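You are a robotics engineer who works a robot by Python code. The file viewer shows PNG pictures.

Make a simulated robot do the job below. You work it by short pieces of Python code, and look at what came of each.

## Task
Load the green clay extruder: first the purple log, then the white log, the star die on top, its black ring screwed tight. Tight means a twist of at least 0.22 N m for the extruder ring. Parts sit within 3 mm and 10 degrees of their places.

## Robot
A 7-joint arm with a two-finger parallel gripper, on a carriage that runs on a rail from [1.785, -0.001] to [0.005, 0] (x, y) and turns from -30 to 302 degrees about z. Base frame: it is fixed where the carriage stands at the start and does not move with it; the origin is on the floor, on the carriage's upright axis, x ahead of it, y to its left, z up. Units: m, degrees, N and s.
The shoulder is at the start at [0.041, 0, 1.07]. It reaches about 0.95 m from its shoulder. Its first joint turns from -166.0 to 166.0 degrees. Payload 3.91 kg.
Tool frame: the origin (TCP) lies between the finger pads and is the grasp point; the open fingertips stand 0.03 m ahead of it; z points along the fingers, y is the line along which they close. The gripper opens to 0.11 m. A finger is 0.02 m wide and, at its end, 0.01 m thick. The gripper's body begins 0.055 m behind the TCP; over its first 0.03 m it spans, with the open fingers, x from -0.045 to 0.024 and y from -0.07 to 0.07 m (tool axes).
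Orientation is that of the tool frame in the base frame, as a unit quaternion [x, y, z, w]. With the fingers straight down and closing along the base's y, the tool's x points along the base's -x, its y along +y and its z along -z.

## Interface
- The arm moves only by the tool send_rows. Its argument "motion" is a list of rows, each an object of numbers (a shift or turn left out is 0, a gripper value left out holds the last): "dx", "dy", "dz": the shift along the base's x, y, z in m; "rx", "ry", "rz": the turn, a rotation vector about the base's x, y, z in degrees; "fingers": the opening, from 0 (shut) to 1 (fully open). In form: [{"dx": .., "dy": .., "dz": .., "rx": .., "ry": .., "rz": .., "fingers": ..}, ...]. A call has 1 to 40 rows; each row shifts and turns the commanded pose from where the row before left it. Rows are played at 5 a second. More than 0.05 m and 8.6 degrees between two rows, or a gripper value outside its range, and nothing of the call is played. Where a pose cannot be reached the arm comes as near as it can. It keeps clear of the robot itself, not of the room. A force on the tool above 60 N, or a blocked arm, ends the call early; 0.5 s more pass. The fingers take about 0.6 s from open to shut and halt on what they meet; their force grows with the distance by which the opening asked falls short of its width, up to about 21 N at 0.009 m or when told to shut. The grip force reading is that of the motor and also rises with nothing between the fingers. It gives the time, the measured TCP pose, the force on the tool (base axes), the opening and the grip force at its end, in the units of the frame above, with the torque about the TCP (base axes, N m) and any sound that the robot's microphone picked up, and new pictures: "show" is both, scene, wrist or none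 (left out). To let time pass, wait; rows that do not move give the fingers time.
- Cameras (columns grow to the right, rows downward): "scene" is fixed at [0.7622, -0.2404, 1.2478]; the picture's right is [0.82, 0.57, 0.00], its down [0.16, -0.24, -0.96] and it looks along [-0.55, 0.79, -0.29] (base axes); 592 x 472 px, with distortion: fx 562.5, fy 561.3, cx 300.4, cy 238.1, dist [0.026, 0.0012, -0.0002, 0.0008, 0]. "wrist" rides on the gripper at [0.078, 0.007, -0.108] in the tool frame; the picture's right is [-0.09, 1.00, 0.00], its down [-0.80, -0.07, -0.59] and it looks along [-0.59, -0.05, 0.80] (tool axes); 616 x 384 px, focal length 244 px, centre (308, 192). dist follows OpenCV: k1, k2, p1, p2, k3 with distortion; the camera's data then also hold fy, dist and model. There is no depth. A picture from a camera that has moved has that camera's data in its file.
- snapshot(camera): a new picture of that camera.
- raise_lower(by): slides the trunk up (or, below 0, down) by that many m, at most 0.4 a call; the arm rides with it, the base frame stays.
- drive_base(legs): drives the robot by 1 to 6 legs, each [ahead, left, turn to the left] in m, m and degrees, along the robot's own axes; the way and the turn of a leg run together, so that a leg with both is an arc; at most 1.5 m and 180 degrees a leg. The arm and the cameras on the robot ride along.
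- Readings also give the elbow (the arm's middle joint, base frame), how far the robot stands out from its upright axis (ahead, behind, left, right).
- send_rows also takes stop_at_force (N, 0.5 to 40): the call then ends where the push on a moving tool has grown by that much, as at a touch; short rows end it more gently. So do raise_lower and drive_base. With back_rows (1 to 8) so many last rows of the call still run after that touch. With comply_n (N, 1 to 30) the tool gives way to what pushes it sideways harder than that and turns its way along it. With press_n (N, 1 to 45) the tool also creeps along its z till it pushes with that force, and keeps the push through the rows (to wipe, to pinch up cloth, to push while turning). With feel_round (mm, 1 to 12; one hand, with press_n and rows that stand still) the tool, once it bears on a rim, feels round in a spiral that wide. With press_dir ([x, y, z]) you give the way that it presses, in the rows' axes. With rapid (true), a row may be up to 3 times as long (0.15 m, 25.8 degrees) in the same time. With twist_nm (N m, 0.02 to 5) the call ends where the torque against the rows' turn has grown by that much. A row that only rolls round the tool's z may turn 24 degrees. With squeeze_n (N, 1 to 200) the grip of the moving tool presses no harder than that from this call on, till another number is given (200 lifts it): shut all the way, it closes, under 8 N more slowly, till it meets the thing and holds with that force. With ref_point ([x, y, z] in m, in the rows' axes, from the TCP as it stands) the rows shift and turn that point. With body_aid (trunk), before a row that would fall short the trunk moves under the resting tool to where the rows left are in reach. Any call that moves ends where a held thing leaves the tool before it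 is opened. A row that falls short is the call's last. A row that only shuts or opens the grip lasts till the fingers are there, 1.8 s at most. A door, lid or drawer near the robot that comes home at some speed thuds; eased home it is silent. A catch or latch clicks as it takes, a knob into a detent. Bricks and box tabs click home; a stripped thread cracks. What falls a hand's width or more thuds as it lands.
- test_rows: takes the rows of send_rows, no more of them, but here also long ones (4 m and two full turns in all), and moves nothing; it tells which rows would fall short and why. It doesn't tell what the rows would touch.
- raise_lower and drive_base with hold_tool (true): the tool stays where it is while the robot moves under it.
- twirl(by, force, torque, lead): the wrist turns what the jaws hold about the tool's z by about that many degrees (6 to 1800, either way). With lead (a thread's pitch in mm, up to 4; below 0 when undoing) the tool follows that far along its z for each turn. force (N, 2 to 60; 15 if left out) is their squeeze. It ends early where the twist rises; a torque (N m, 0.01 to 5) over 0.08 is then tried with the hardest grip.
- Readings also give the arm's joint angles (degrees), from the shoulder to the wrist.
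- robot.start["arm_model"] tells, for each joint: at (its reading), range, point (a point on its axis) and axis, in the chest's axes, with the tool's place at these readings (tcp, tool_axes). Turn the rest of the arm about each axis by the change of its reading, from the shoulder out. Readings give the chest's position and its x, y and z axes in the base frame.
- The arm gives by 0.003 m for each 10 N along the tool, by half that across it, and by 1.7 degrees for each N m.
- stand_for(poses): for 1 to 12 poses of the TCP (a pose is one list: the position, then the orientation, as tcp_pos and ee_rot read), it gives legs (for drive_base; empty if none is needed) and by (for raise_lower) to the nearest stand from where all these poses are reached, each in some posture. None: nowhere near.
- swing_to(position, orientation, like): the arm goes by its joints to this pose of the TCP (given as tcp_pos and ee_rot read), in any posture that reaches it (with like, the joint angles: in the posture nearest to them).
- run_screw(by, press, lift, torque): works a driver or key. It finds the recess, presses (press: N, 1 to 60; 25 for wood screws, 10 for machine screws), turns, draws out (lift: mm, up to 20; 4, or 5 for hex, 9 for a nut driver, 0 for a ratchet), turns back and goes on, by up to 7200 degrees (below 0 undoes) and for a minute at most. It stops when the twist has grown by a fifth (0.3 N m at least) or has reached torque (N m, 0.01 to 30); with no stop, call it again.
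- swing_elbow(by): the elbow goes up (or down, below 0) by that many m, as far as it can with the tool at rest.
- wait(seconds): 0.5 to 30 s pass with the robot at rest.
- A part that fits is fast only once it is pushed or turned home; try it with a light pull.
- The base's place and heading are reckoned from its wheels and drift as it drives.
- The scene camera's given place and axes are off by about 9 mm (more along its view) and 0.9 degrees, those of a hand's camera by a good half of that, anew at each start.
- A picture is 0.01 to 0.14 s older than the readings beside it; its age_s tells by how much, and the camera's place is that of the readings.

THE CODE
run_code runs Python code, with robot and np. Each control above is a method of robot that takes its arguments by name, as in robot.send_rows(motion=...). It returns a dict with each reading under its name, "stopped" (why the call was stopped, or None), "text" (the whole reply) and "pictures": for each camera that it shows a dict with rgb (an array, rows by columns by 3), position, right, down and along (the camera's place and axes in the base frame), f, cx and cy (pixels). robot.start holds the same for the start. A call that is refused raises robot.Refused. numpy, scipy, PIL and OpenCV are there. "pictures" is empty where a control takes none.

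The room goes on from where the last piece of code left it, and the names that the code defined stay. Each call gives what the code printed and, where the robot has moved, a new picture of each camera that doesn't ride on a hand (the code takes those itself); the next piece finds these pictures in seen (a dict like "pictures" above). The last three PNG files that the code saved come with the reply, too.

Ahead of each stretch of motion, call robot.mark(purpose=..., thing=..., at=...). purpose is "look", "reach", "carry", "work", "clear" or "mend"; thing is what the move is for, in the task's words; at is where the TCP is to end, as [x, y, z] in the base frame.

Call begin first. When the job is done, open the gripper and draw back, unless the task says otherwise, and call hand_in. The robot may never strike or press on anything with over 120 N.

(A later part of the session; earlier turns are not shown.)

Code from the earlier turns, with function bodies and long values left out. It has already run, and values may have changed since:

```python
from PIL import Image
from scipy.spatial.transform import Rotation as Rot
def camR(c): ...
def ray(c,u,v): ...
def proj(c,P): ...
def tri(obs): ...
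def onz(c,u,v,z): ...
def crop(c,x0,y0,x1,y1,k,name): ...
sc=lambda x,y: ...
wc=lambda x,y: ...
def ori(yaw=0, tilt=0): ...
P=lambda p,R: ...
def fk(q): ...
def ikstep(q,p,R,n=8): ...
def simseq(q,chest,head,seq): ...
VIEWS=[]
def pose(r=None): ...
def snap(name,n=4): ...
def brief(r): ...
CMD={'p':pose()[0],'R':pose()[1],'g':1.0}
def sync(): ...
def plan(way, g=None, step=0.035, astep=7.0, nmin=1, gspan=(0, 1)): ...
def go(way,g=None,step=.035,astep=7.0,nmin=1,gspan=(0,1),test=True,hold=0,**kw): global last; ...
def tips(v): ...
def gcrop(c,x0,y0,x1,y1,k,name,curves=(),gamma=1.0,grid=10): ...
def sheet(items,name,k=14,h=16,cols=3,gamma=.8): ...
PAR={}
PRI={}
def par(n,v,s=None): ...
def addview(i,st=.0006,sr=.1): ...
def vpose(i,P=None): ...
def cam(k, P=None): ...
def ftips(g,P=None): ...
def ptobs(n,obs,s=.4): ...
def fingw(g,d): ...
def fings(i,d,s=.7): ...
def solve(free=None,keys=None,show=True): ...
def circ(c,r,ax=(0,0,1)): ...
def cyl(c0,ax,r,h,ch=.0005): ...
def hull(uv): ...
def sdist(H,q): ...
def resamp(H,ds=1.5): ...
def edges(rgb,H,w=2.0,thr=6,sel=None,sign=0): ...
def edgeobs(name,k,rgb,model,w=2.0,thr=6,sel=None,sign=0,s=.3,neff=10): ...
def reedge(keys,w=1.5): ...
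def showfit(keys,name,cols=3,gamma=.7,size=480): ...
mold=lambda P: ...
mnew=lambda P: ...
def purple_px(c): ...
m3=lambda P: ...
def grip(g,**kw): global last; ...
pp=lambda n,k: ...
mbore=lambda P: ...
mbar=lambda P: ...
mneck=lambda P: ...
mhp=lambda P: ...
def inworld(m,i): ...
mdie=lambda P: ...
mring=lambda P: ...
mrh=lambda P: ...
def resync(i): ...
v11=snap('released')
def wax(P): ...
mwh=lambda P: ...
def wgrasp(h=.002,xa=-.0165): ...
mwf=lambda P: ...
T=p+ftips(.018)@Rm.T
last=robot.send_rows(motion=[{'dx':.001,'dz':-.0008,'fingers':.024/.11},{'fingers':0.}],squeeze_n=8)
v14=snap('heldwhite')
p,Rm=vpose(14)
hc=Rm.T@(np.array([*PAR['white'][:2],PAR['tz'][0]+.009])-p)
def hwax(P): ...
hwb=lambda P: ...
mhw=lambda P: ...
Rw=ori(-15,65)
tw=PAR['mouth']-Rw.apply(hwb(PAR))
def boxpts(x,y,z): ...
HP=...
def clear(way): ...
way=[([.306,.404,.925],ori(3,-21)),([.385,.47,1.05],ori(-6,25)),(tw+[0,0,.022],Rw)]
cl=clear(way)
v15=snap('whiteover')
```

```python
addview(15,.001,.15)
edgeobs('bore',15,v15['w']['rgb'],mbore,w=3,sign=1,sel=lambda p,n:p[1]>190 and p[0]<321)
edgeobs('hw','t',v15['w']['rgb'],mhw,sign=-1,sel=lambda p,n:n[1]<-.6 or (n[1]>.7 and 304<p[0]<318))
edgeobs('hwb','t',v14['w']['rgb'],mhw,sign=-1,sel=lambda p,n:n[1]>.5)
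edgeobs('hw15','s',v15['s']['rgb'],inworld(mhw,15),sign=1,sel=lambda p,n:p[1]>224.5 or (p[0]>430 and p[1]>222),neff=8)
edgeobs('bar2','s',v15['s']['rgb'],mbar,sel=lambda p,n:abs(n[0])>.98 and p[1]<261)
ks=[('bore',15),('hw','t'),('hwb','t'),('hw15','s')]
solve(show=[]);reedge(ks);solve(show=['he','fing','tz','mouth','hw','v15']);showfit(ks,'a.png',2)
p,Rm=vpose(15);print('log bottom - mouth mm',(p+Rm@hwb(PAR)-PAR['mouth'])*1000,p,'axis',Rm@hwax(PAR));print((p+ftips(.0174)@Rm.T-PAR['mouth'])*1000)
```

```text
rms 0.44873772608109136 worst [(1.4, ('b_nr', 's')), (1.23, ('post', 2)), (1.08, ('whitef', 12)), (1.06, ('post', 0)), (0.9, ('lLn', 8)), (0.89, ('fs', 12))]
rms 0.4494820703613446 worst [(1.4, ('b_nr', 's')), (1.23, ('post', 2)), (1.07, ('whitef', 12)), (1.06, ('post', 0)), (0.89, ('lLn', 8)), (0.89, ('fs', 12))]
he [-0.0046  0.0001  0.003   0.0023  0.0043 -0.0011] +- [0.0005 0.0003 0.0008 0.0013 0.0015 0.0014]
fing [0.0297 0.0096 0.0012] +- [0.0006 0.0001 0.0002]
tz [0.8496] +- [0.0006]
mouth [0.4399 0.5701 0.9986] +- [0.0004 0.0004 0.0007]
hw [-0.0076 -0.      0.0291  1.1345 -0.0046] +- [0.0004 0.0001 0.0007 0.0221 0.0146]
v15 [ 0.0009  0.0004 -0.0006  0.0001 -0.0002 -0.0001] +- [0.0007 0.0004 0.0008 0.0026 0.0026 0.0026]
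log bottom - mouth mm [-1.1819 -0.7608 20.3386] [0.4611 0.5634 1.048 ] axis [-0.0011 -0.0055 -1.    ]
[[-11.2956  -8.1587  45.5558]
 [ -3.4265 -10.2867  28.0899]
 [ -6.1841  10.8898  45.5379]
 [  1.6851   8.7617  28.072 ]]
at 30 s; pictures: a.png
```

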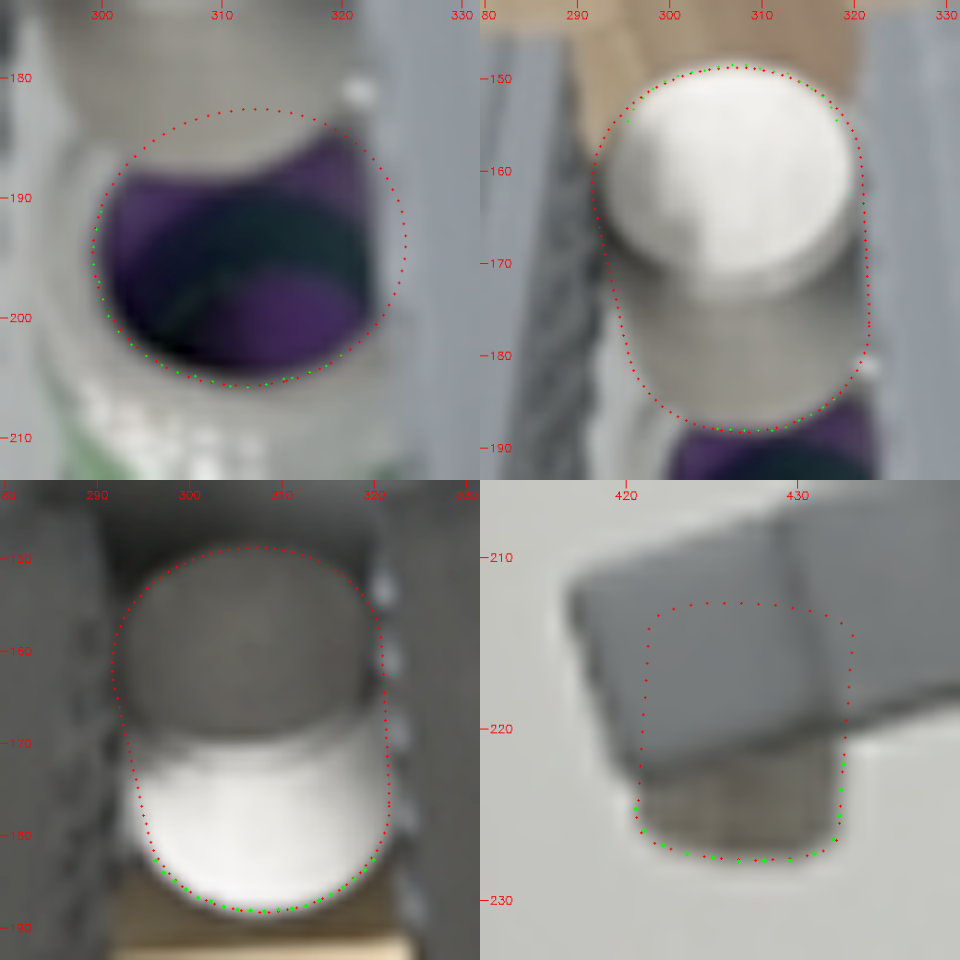

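```python
resync(15);c=CMD['p'].copy()
go([(c+[.0012,.0008,-.0185],None)],step=.007)
v16=snap('whiteover2');addview(16,.001,.15);PRI['v16'][0][:3]=PAR['v15'][:3]*.6;PAR['v16']=PRI['v16'][0].copy()
gcrop(v16['w'],270,135,350,225,12,'a.png',[resamp(hull(proj(cam('t'),mhw(PAR))),1)[0],resamp(hull(proj(cam(16),mbore(PAR))),1)[0],resamp(hull(proj(cam(16),mneck(PAR))),1)[0]],.9)
gcrop(v16['s'],405,210,460,260,18,'b.png',[resamp(hull(proj(cam('s'),inworld(mhw,16)(PAR))),1)[0]],1,5)
p,Rm=vpose(16);print('log bottom - mouth mm',(p+Rm@hwb(PAR)-PAR['mouth'])*1000)
```

```text
cmd offset [-1.6589 -0.5512 -0.5533] [-0.0554 -0.0056 -0.0212]
{'t': 31.1, 'stopped': None, 'tcp_pos': [0.4618, 0.5638, 1.0307], 'ee_rot': [0.111, 0.836, 0.07, -0.532], 'wrist_force': [0.2, -0.2, -0.2], 'ft_torque': [-0.02, -0.01, 0.02], 'gripper_width': 0.0174, 'grasp_force': 7.1, 'joint angles': [-41.2, 51.0, 24.5, 76.7, 43.5, 80.8, 58.0]}
   joints allow a turn about the tool's z of: [120.0, -290.0]
   err mm [-0.5341 -0.4181  1.184 ] deg [-0.076  -0.0476 -0.0876]
log bottom - mouth mm [0.0458 0.2946 1.7935]
at 31 s; pictures: scene, a.png, b.png
```

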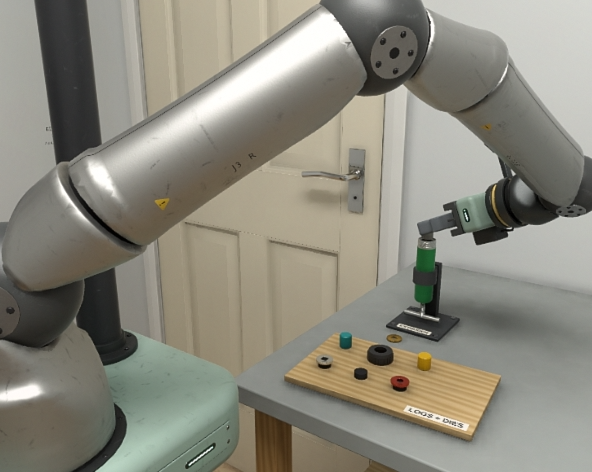

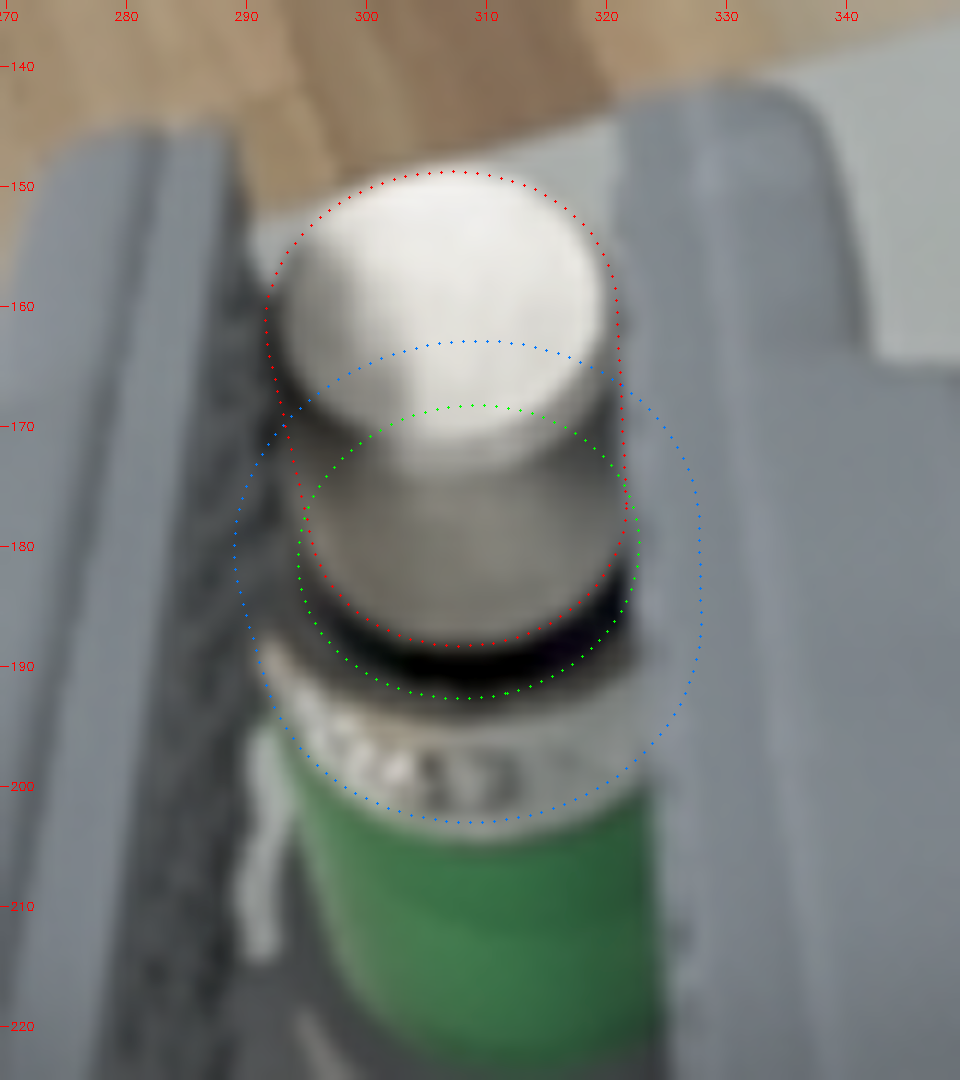

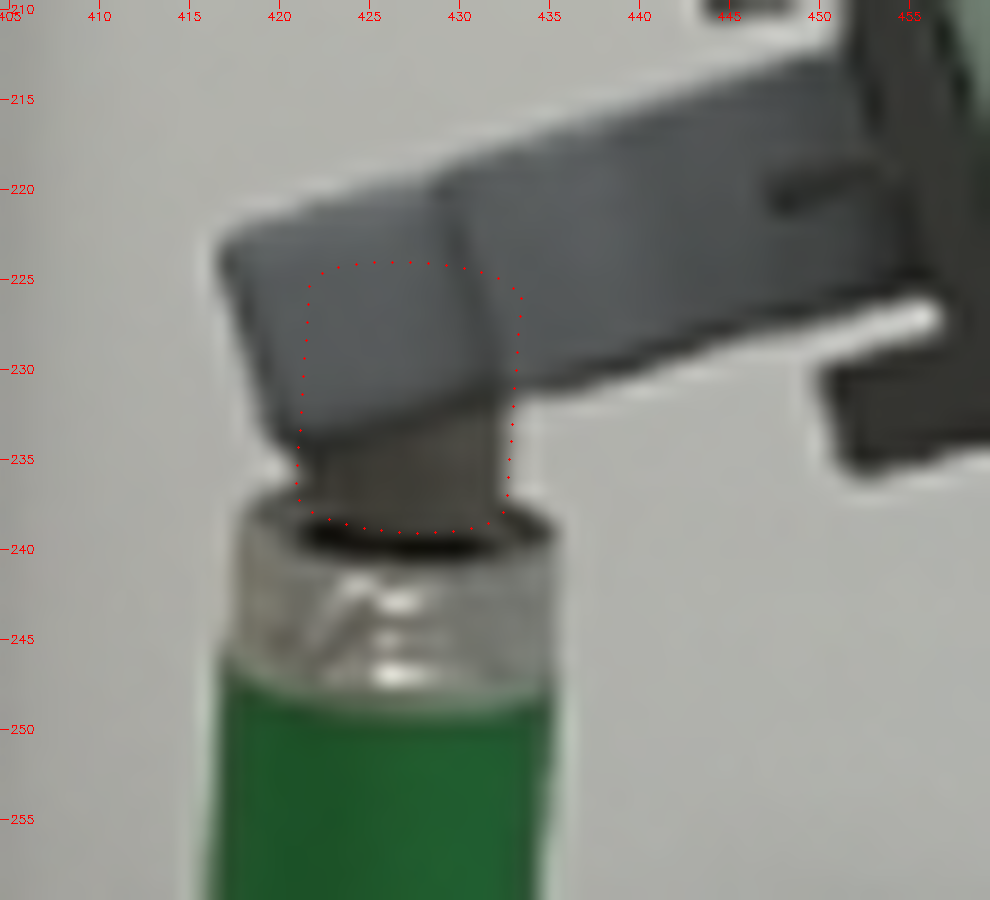

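```python
edgeobs('bore',16,v16['w']['rgb'],mbore,w=1.5,thr=4,sign=1,sel=lambda p,n:p[1]>181 and p[0]<320,s=.5)
edgeobs('hw16','s',v16['s']['rgb'],inworld(mhw,16),sign=1,sel=lambda p,n:(p[0]>430 and 232.5<p[1]<236.5),neff=8)
ks=[('bore',16),('hw16','s')];solve(['v16'],ks)
p,Rm=vpose(16);off=p+Rm@hwb(PAR)-PAR['mouth'];print(off*1000)
d=-np.clip(off[:2],-.0006,.0006)*.7
c=CMD['p'].copy()
go([(c+[*d,-.002],None),(c+[*d,-.0084],None)],step=.003,stop_at_force=2.5)
v17=snap('whitein');addview(17,.001,.15)
gcrop(v17['w'],270,135,350,225,12,'a.png',[resamp(hull(proj(cam('t'),mhw(PAR))),1)[0]],.9)
gcrop(v17['s'],405,210,460,260,18,'b.png',[],1,5)
```

```text
rms 0.47943424410844826 worst [(0.55, ('bore', 16)), (0.12, ('hw16', 's'))]
v16 [ 0.0003  0.     -0.0008  0.0001 -0.0001  0.    ] +- [0.0003 0.0002 0.0006 0.0026 0.0026 0.0026]
[-0.1399  0.0832  1.3082]
{'t': 32.2, 'stopped': None, 'tcp_pos': [0.4621, 0.5638, 1.0232], 'ee_rot': [0.111, 0.836, 0.07, -0.533], 'wrist_force': [-0.8, 0.1, -0.2], 'ft_torque': [-0.02, 0.01, 0.01], 'gripper_width': 0.0174, 'grasp_force': 6.9, 'joint angles': [-41.2, 51.7, 24.4, 76.8, 43.4, 80.3, 57.4]}
   joints allow a turn about the tool's z of: [120.0, -290.0]
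   err mm [-0.332  -0.3598  2.084 ] deg [-0.0633  0.0482 -0.0795]
at 32 s; pictures: scene, a.png, b.png
```

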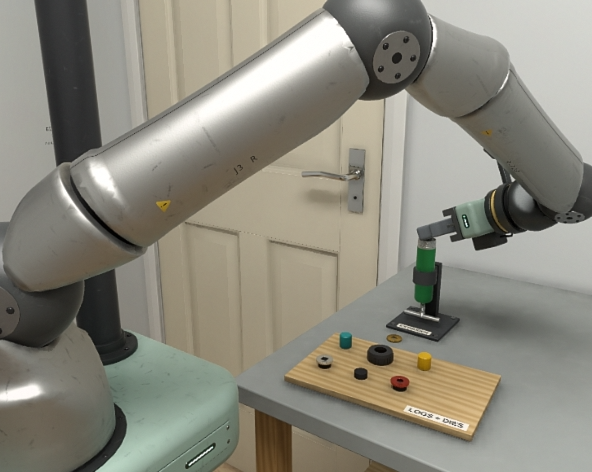

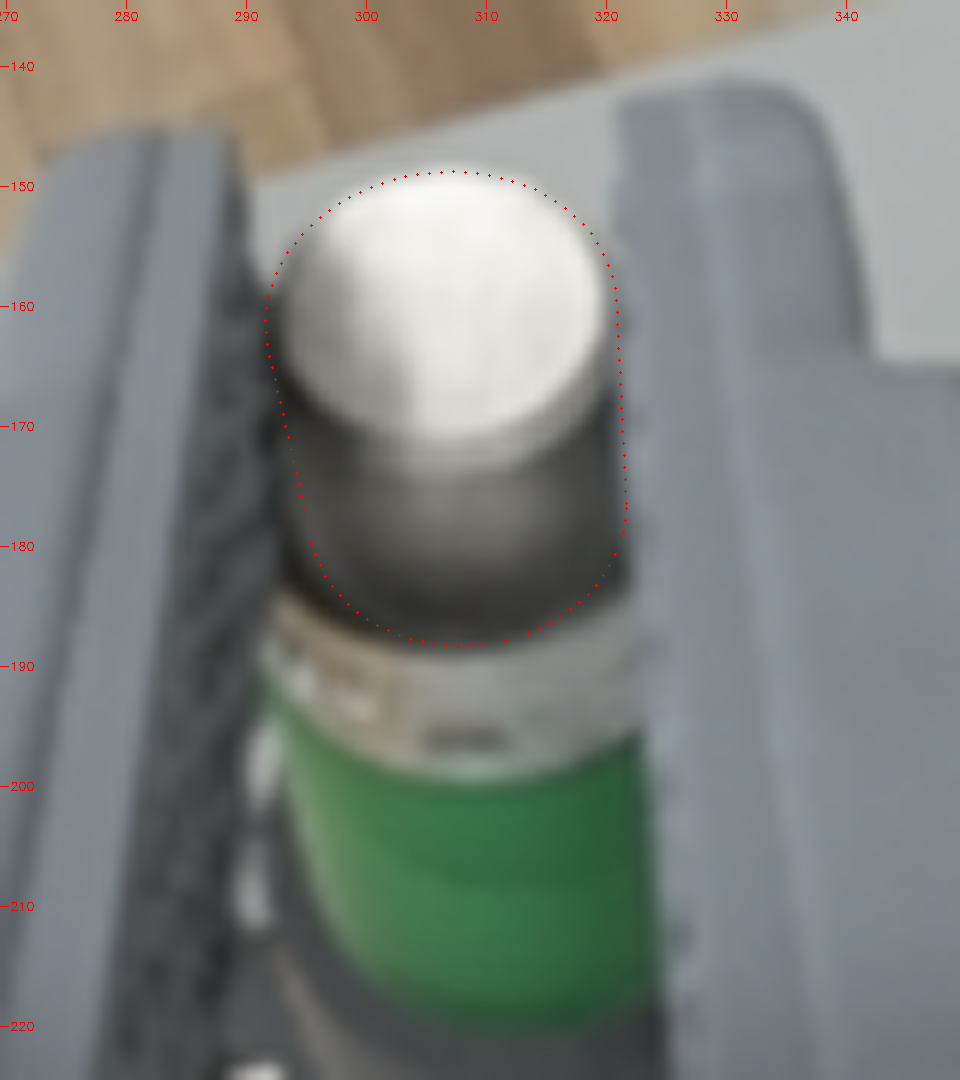

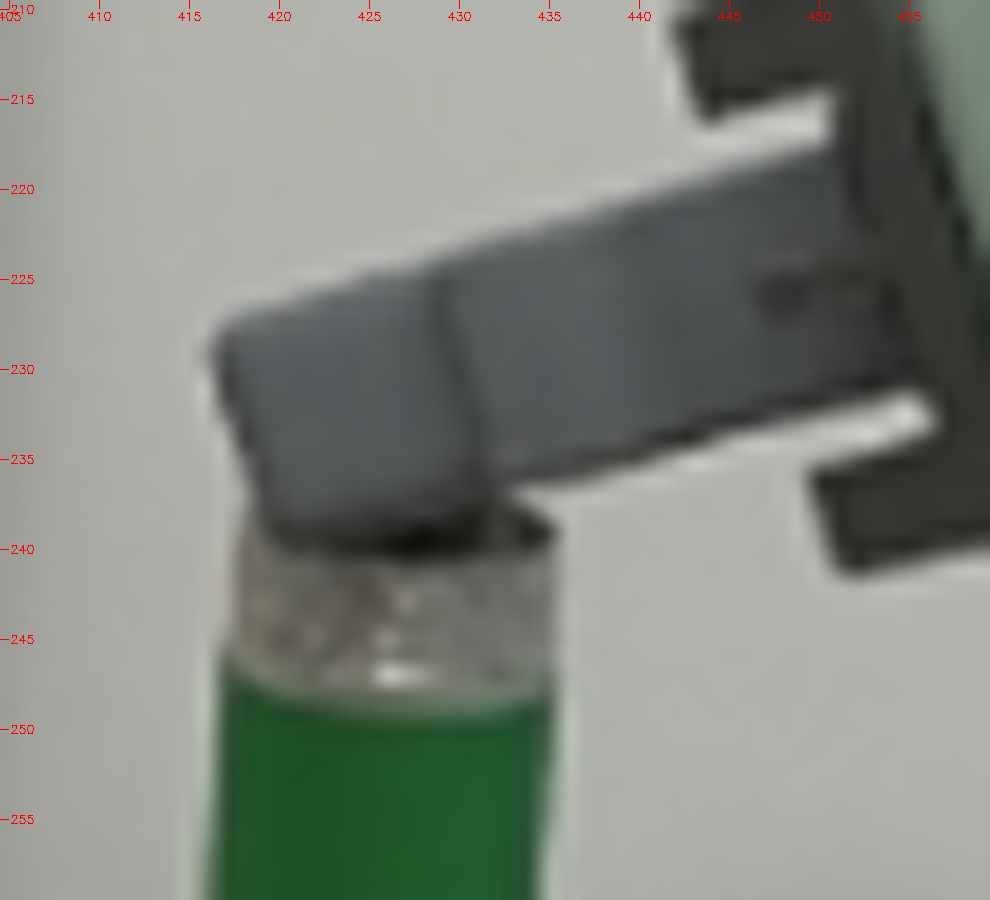

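```python
robot.mark(purpose='clear',thing='white log',at=[float(x) for x in CMD['p']])
grip(.036/.11)
v18=snap('whiterel');addview(18,.001,.15)
gcrop(v18['w'],270,135,350,225,12,'a.png',[],.8)
gcrop(v18['s'],405,210,460,260,18,'b.png',[],1,5)
```

```text
{'t': 32.7, 'stopped': None, 'tcp_pos': [0.4629, 0.5647, 1.021], 'ee_rot': [0.111, 0.836, 0.07, -0.533], 'wrist_force': [-0.5, 0.1, -1.1], 'ft_torque': [0.01, -0.01, 0.01], 'gripper_width': 0.0357, 'grasp_force': 0.0, 'joint angles': [-41.2, 51.7, 24.4, 76.8, 43.3, 80.3, 57.4]}
   mean force: [-0.27, 0.12, -0.16]
   joints allow a turn about the tool's z of: [120.0, -290.0]
at 33 s; pictures: scene, a.png, b.png
```

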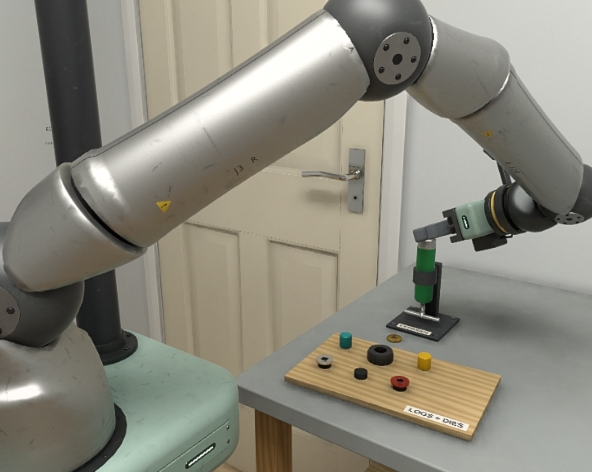

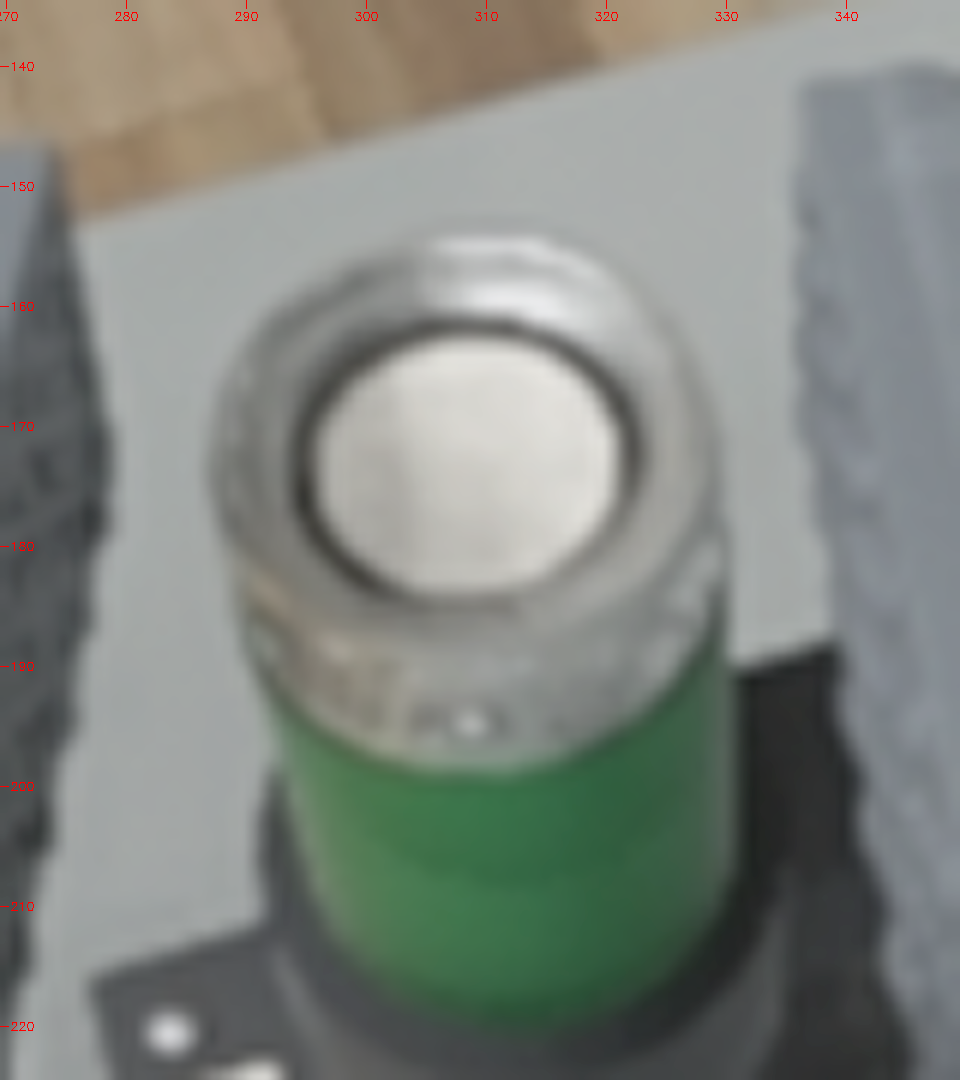

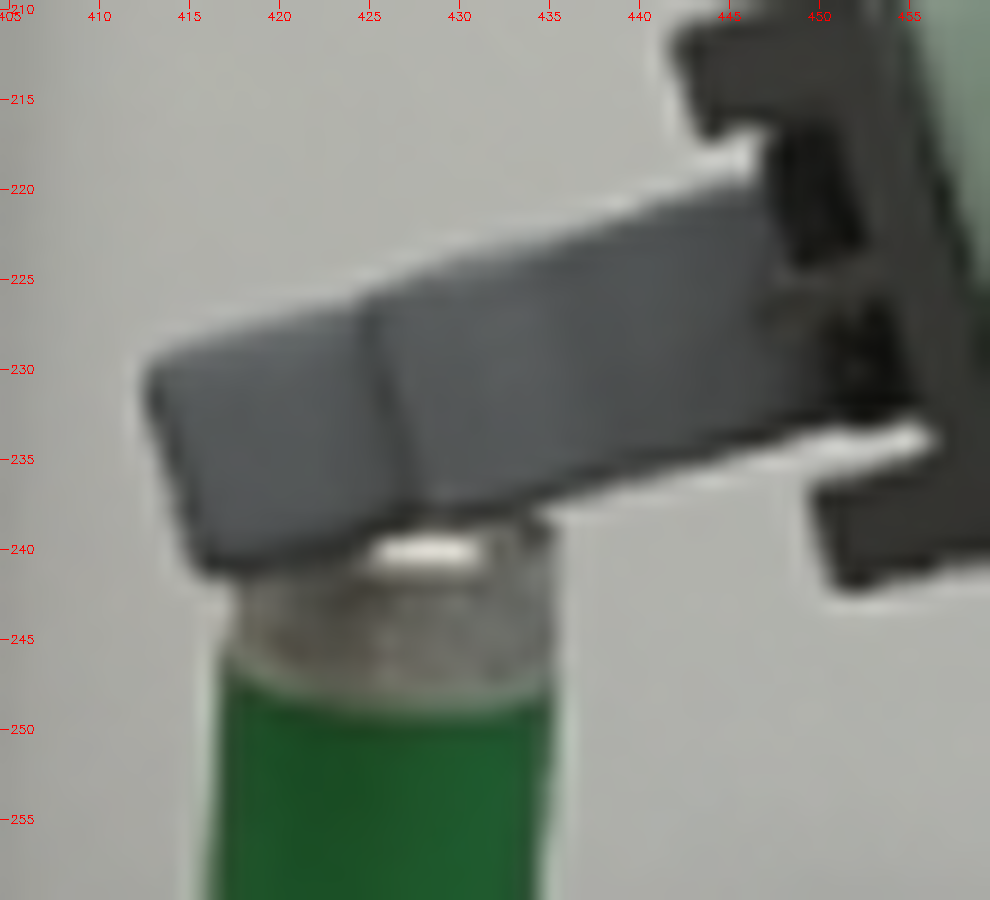

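```python
def wire(x,y,z,n=25):
    out=[]
    for a in x:
        for b in y: out.append(np.stack([np.full(n,a),np.full(n,b),np.linspace(*z,n)],1))
        for c in z: out.append(np.stack([np.full(n,a),np.linspace(*y,n),np.full(n,c)],1))
    for b in y:
        for c in z: out.append(np.stack([np.linspace(*x,n),np.full(n,b),np.full(n,c)],1))
    return np.vstack(out)
def handpic(i,name,boxes,k=8,h=75):
    p,Rm=vpose(i);u,v=proj(cam('s'),p+Rm@[0.01,0,-.07])[0].astype(int)
    gcrop(VIEWS[i]['s'],u-h,v-h,u+h,v+h,k,name,[proj(cam('s'),p+wire(*b)@Rm.T) for b in boxes],.7)
B=[((-.045,.024),(-.07,.07),(-.085,-.055))]
handpic(8,'a.png',B);handpic(12,'b.png',B);handpic(15,'c.png',B)
```

```text
at 33 s; pictures: a.png, b.png, c.png
```

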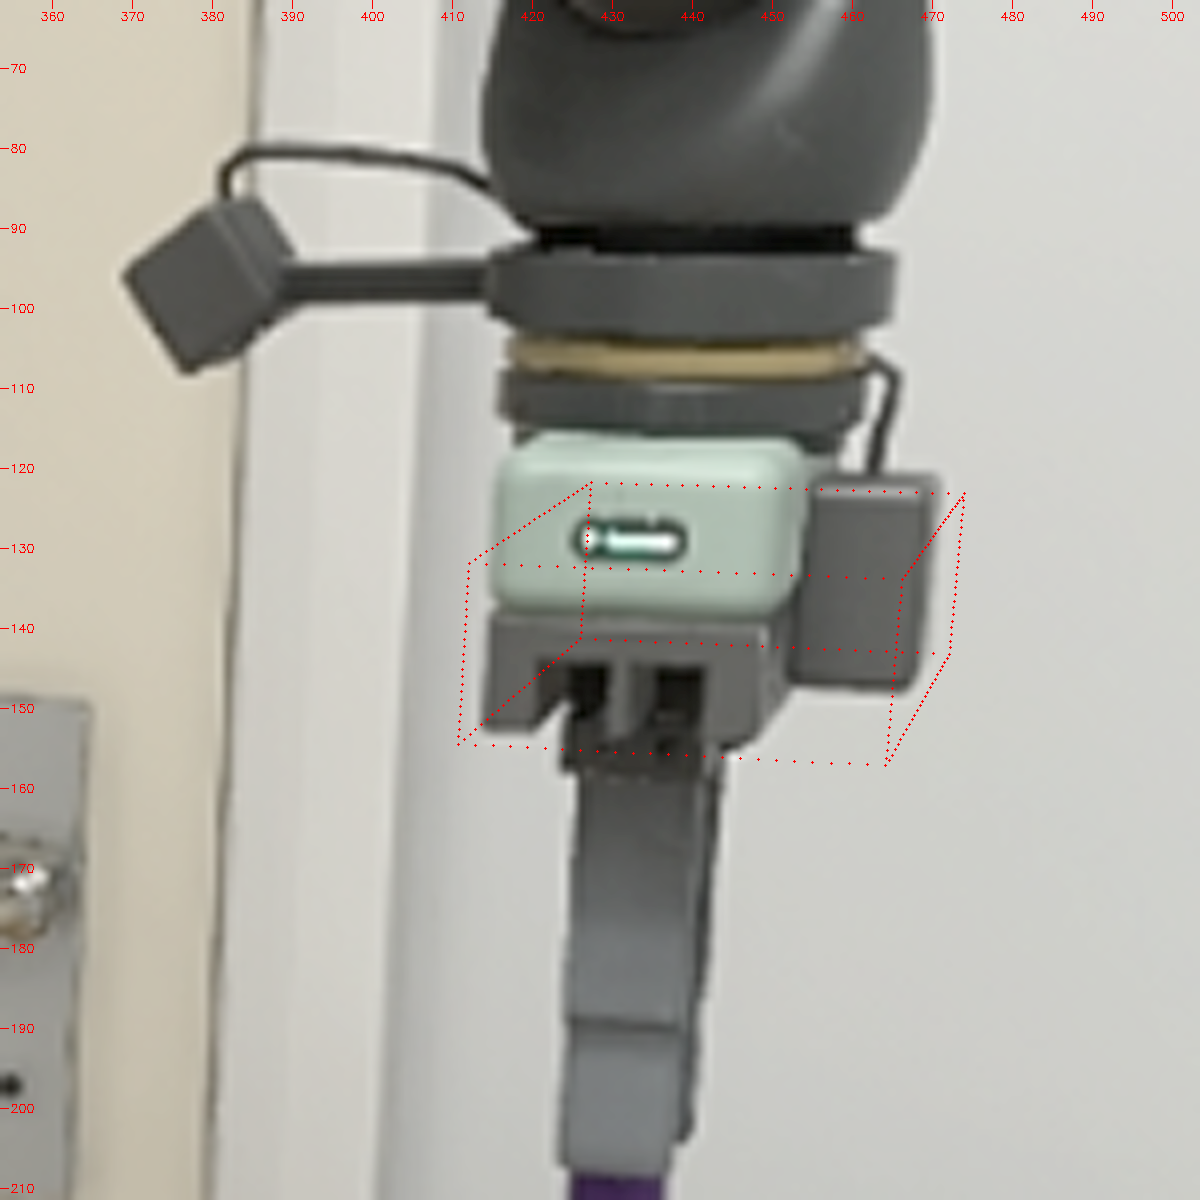

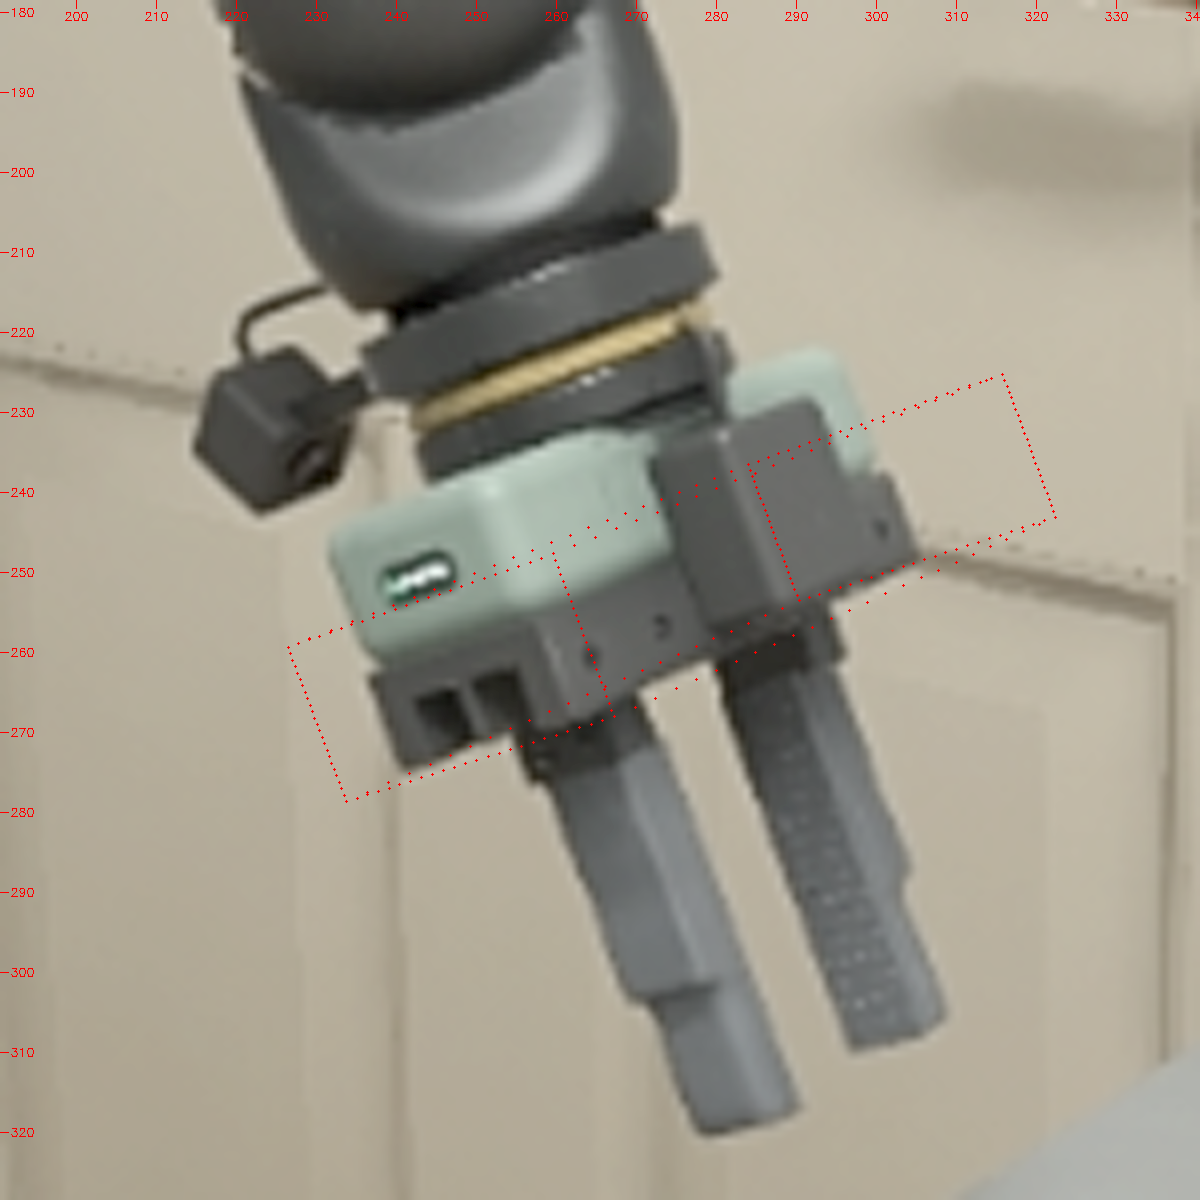

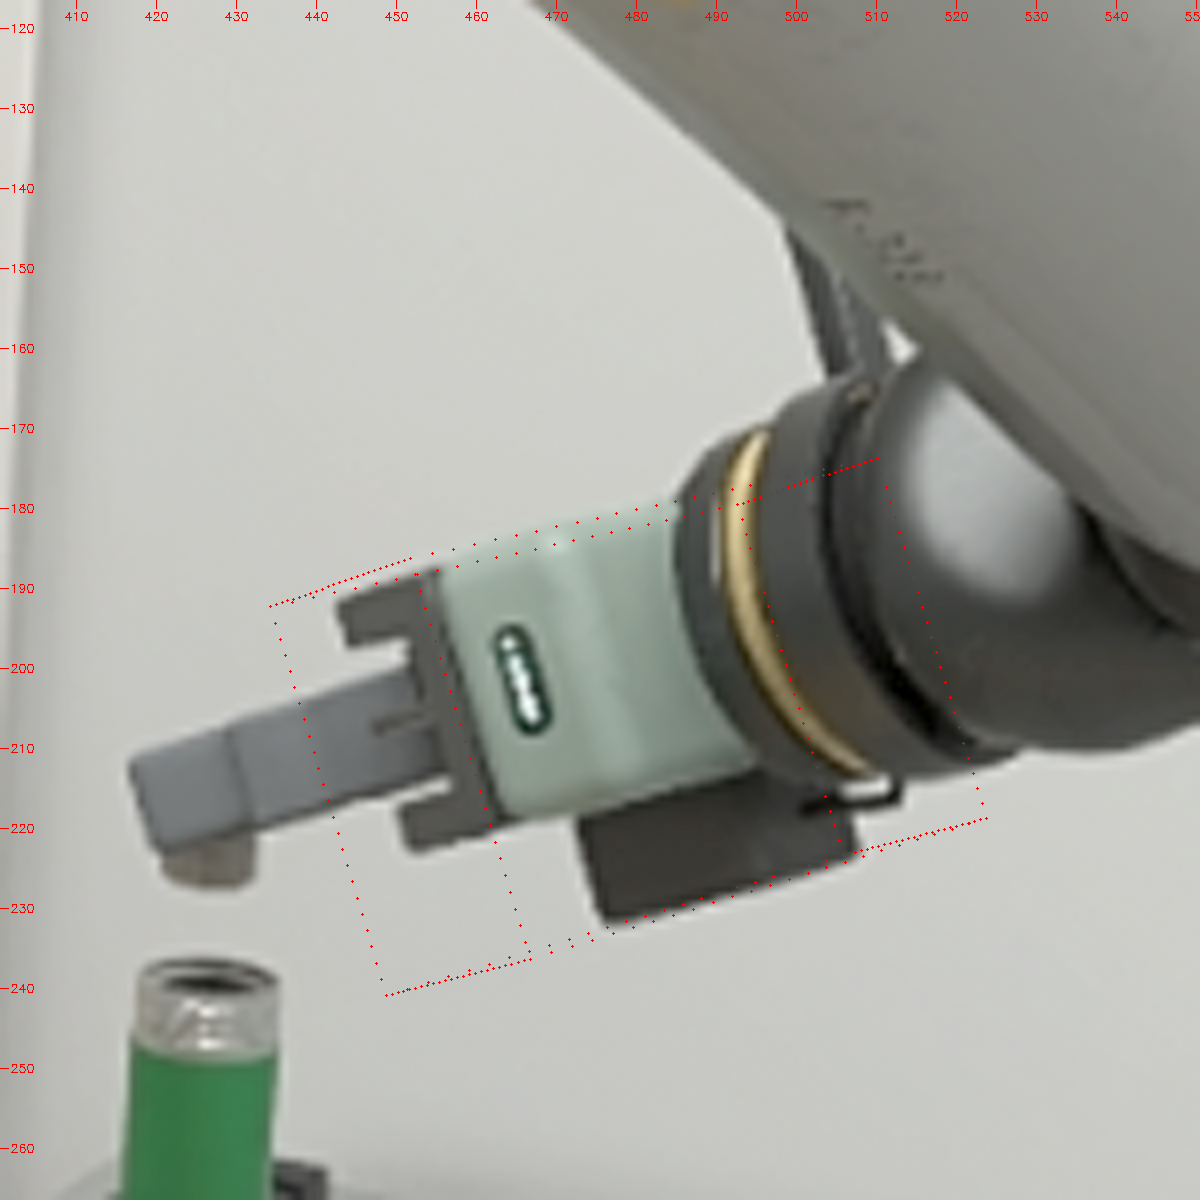

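```python
def cylpts(r,z): return np.vstack([circ([0,0,zz],r)[::2] for zz in np.linspace(*z,8)])
def handpts(g=.04,ext=.03): return np.vstack([boxpts((-.025,.025),(-.07,.07),(-.1,-.053)),boxpts((-.046,-.02),(-.02,.02),(-.118,-.055)),boxpts((-.01,.01),(-g/2-.012,g/2+.012),(-.05,ext)),boxpts((.065,.105),(-.012,.026),(-.145,-.1)),cylpts(.04,(-.14,-.1)),cylpts(.046,(-.24,-.14))])
HP=handpts()
def clear(way):
    rows,_,_=plan(way,step=.015,astep=4);p,R=CMD['p'].copy(),CMD['R'];out=[]
    for r in rows:
        p=p+[r['dx'],r['dy'],r['dz']];R=Rot.from_rotvec([r['rx'],r['ry'],r['rz']],degrees=True)*R
        Q=p+R.apply(HP)-PAR['mouth'];rr=np.hypot(Q[:,0],Q[:,1])
        d=np.minimum(np.hypot(np.maximum(rr-.0145,0),np.maximum(Q[:,2],0)),np.hypot(np.maximum(rr-.0185,0),np.maximum(Q[:,2]+.045,0)));out.append(d.min())
    return np.round(np.array(out)*1000)
dv=PAR['mouth'][:2]-PAR['die'];yd=np.degrees(np.arctan2(dv[1],dv[0]));Rd=ori(yd);gd=np.array([*(PAR['die']-.002*dv/np.linalg.norm(dv)),PAR['tz'][0]+.0303]);print(yd,gd)
c=CMD['p'].copy()
way=[(c+[.003,-.006,.022],ori(-12,61)),([.445,.505,1.05],ori(35,25)),(gd+[-.002,-.014,.11],Rd),(gd+[0,-.003,.03],Rd)]
print(clear(way));go(way+[(gd,Rd)],test='only')
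edgeobs('bore',18,v18['w']['rgb'],mbore,w=2.5,sign=1,sel=lambda p,n:n[1]<.5);solve(['v18'],[('bore',18)]);reedge([('bore',18)]);solve(['v18'],[('bore',18)])
cs=lambda i,L:[proj(cam(i),circ(PAR['mouth']+[0,0,z],r)) for r,z in L]
L=[(.012,-.002),(.0134,0),(.0143,-.013)]
a=[gcrop(v18['w'],282,148,336,202,13,None,x,1,5) for x in([],cs(18,L))];b=[gcrop(v11['w'],279,122,333,176,13,None,x,1,5) for x in([],cs(11,L))]
Image.fromarray(np.vstack([np.hstack(a),np.hstack(b)])).save('a.png')
```

```text
77.98566443186756 [0.4248 0.4988 0.8799]
[ 9. 18. 21. 21. 22. 22. 22. 23. 23. 23. 23. 23. 23. 24. 25. 27. 30. 32. 35. 38. 40. 43. 46. 49. 52. 54. 57. 59. 61. 61. 57. 53. 46. 38. 30. 23. 20. 19. 17.
 15.]
NOT MOVED; test: 23 every row is in reach
rms 0.6735083507427301 worst [(0.7, ('bore', 18))]
v18 [-0.0002 -0.001  -0.0006  0.0003 -0.0003  0.0001] +- [0.0005 0.0002 0.0007 0.0026 0.0026 0.0026]
rms 0.6512720351827258 worst [(0.68, ('bore', 18))]
v18 [-0.0001 -0.001  -0.0005  0.0003 -0.0002  0.0001] +- [0.0005 0.0002 0.0007 0.0026 0.0026 0.0026]
at 33 s; pictures: scene, a.png
```

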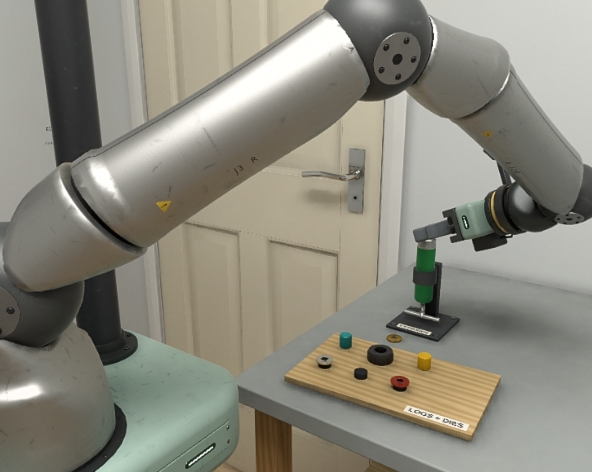

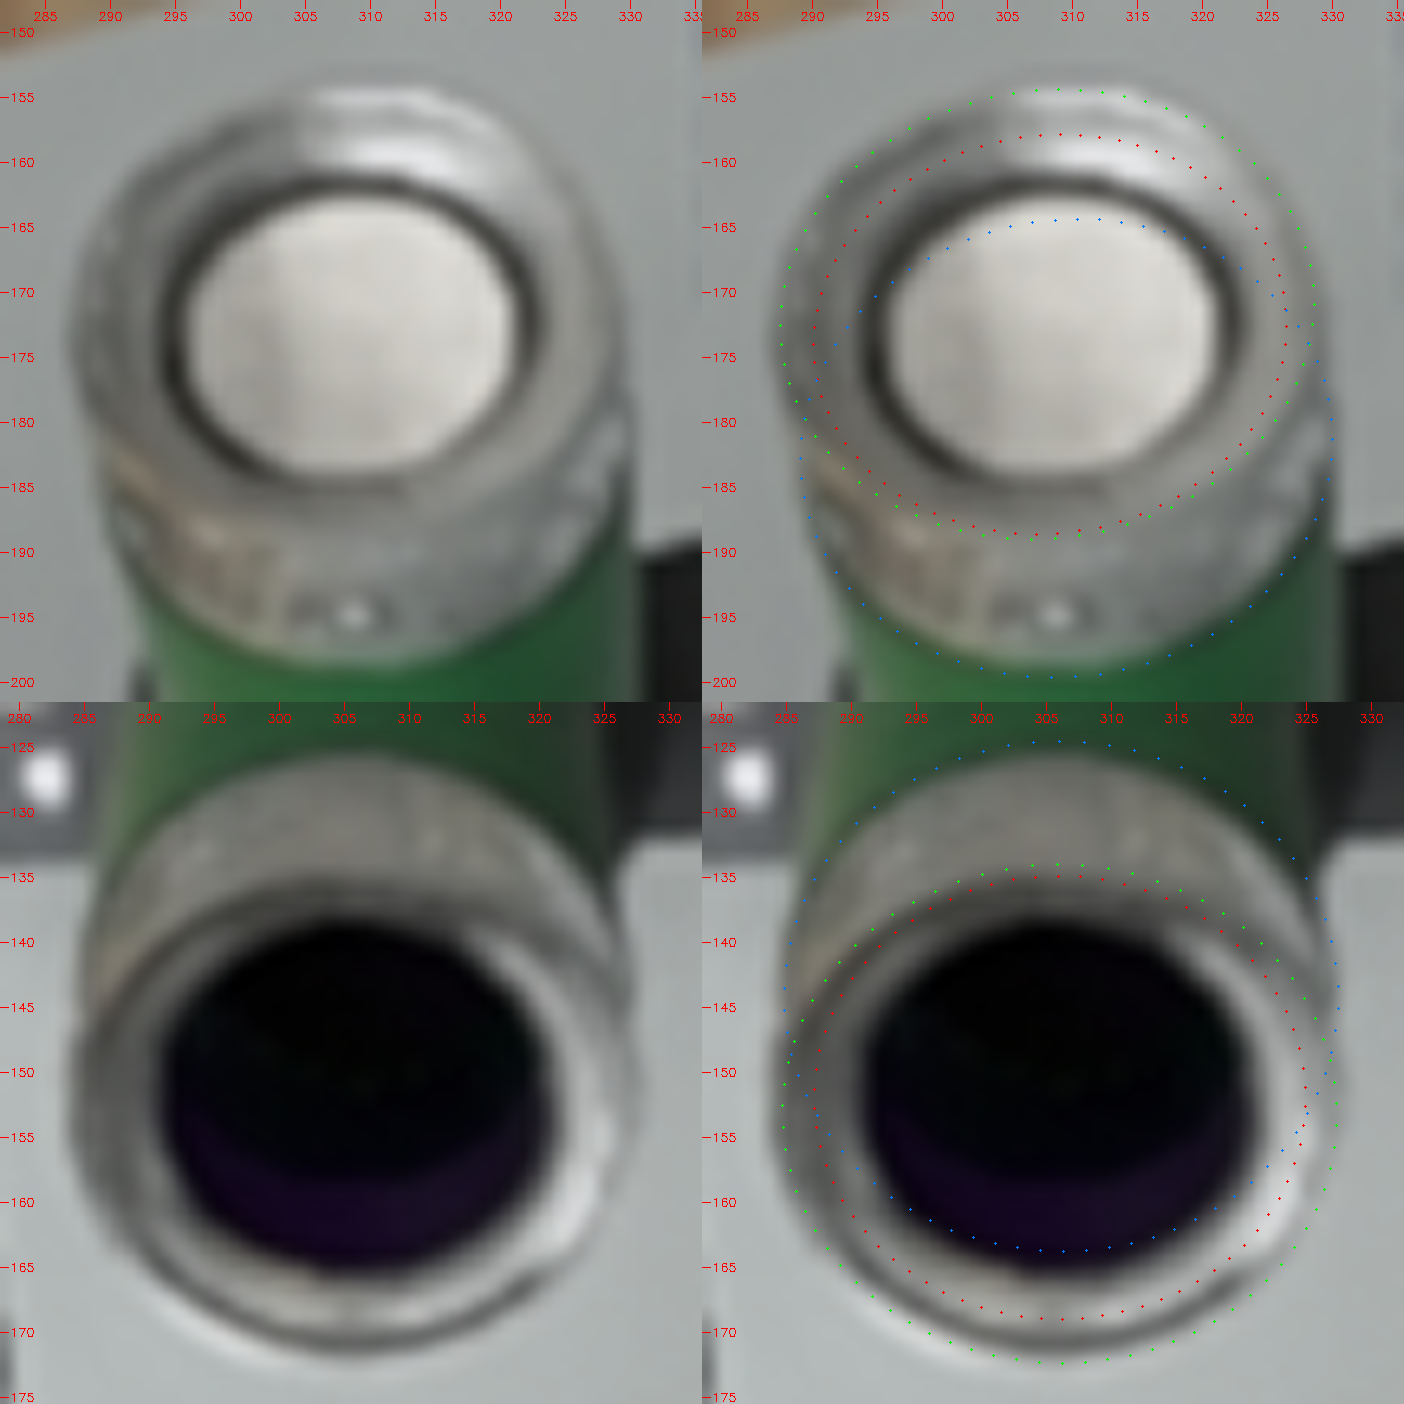

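```python
robot.mark(purpose='reach',thing='star die',at=[float(x) for x in gd])
go(way,g=.036/.11,step=.03)
v19=snap('overdie');addview(19)
gcrop(v19['w'],250,95,370,195,10,'a.png',[resamp(hull(proj(cam(19),mdie(PAR))),1)[0],proj(cam('t'),ftips(v19['g']))],.9)
crop(v19['w'],0,0,616,384,2,'b.png')
gcrop(v19['s'],340,190,470,360,7,'c.png',[proj(cam('s'),vpose(19)[0]+ftips(v19['g'])@vpose(19)[1].T)],.8)
```

```text
{'t': 37.6, 'stopped': None, 'tcp_pos': [0.4246, 0.4949, 0.911], 'ee_rot': [-0.628, 0.778, 0.001, 0.0], 'wrist_force': [0.3, -1.0, 0.8], 'ft_torque': [0.03, -0.01, 0.01], 'gripper_width': 0.0357, 'grasp_force': 0.0, 'joint angles': [-57.6, 36.8, 22.7, 104.0, -19.7, 43.1, 12.7]}
   joints allow a turn about the tool's z of: [200.0, -220.0]
   err mm [-0.1616 -0.8972  1.0675] deg [ 0.0891  0.0721 -0.1649]
at 38 s; pictures: scene, a.png, b.png, c.png
```

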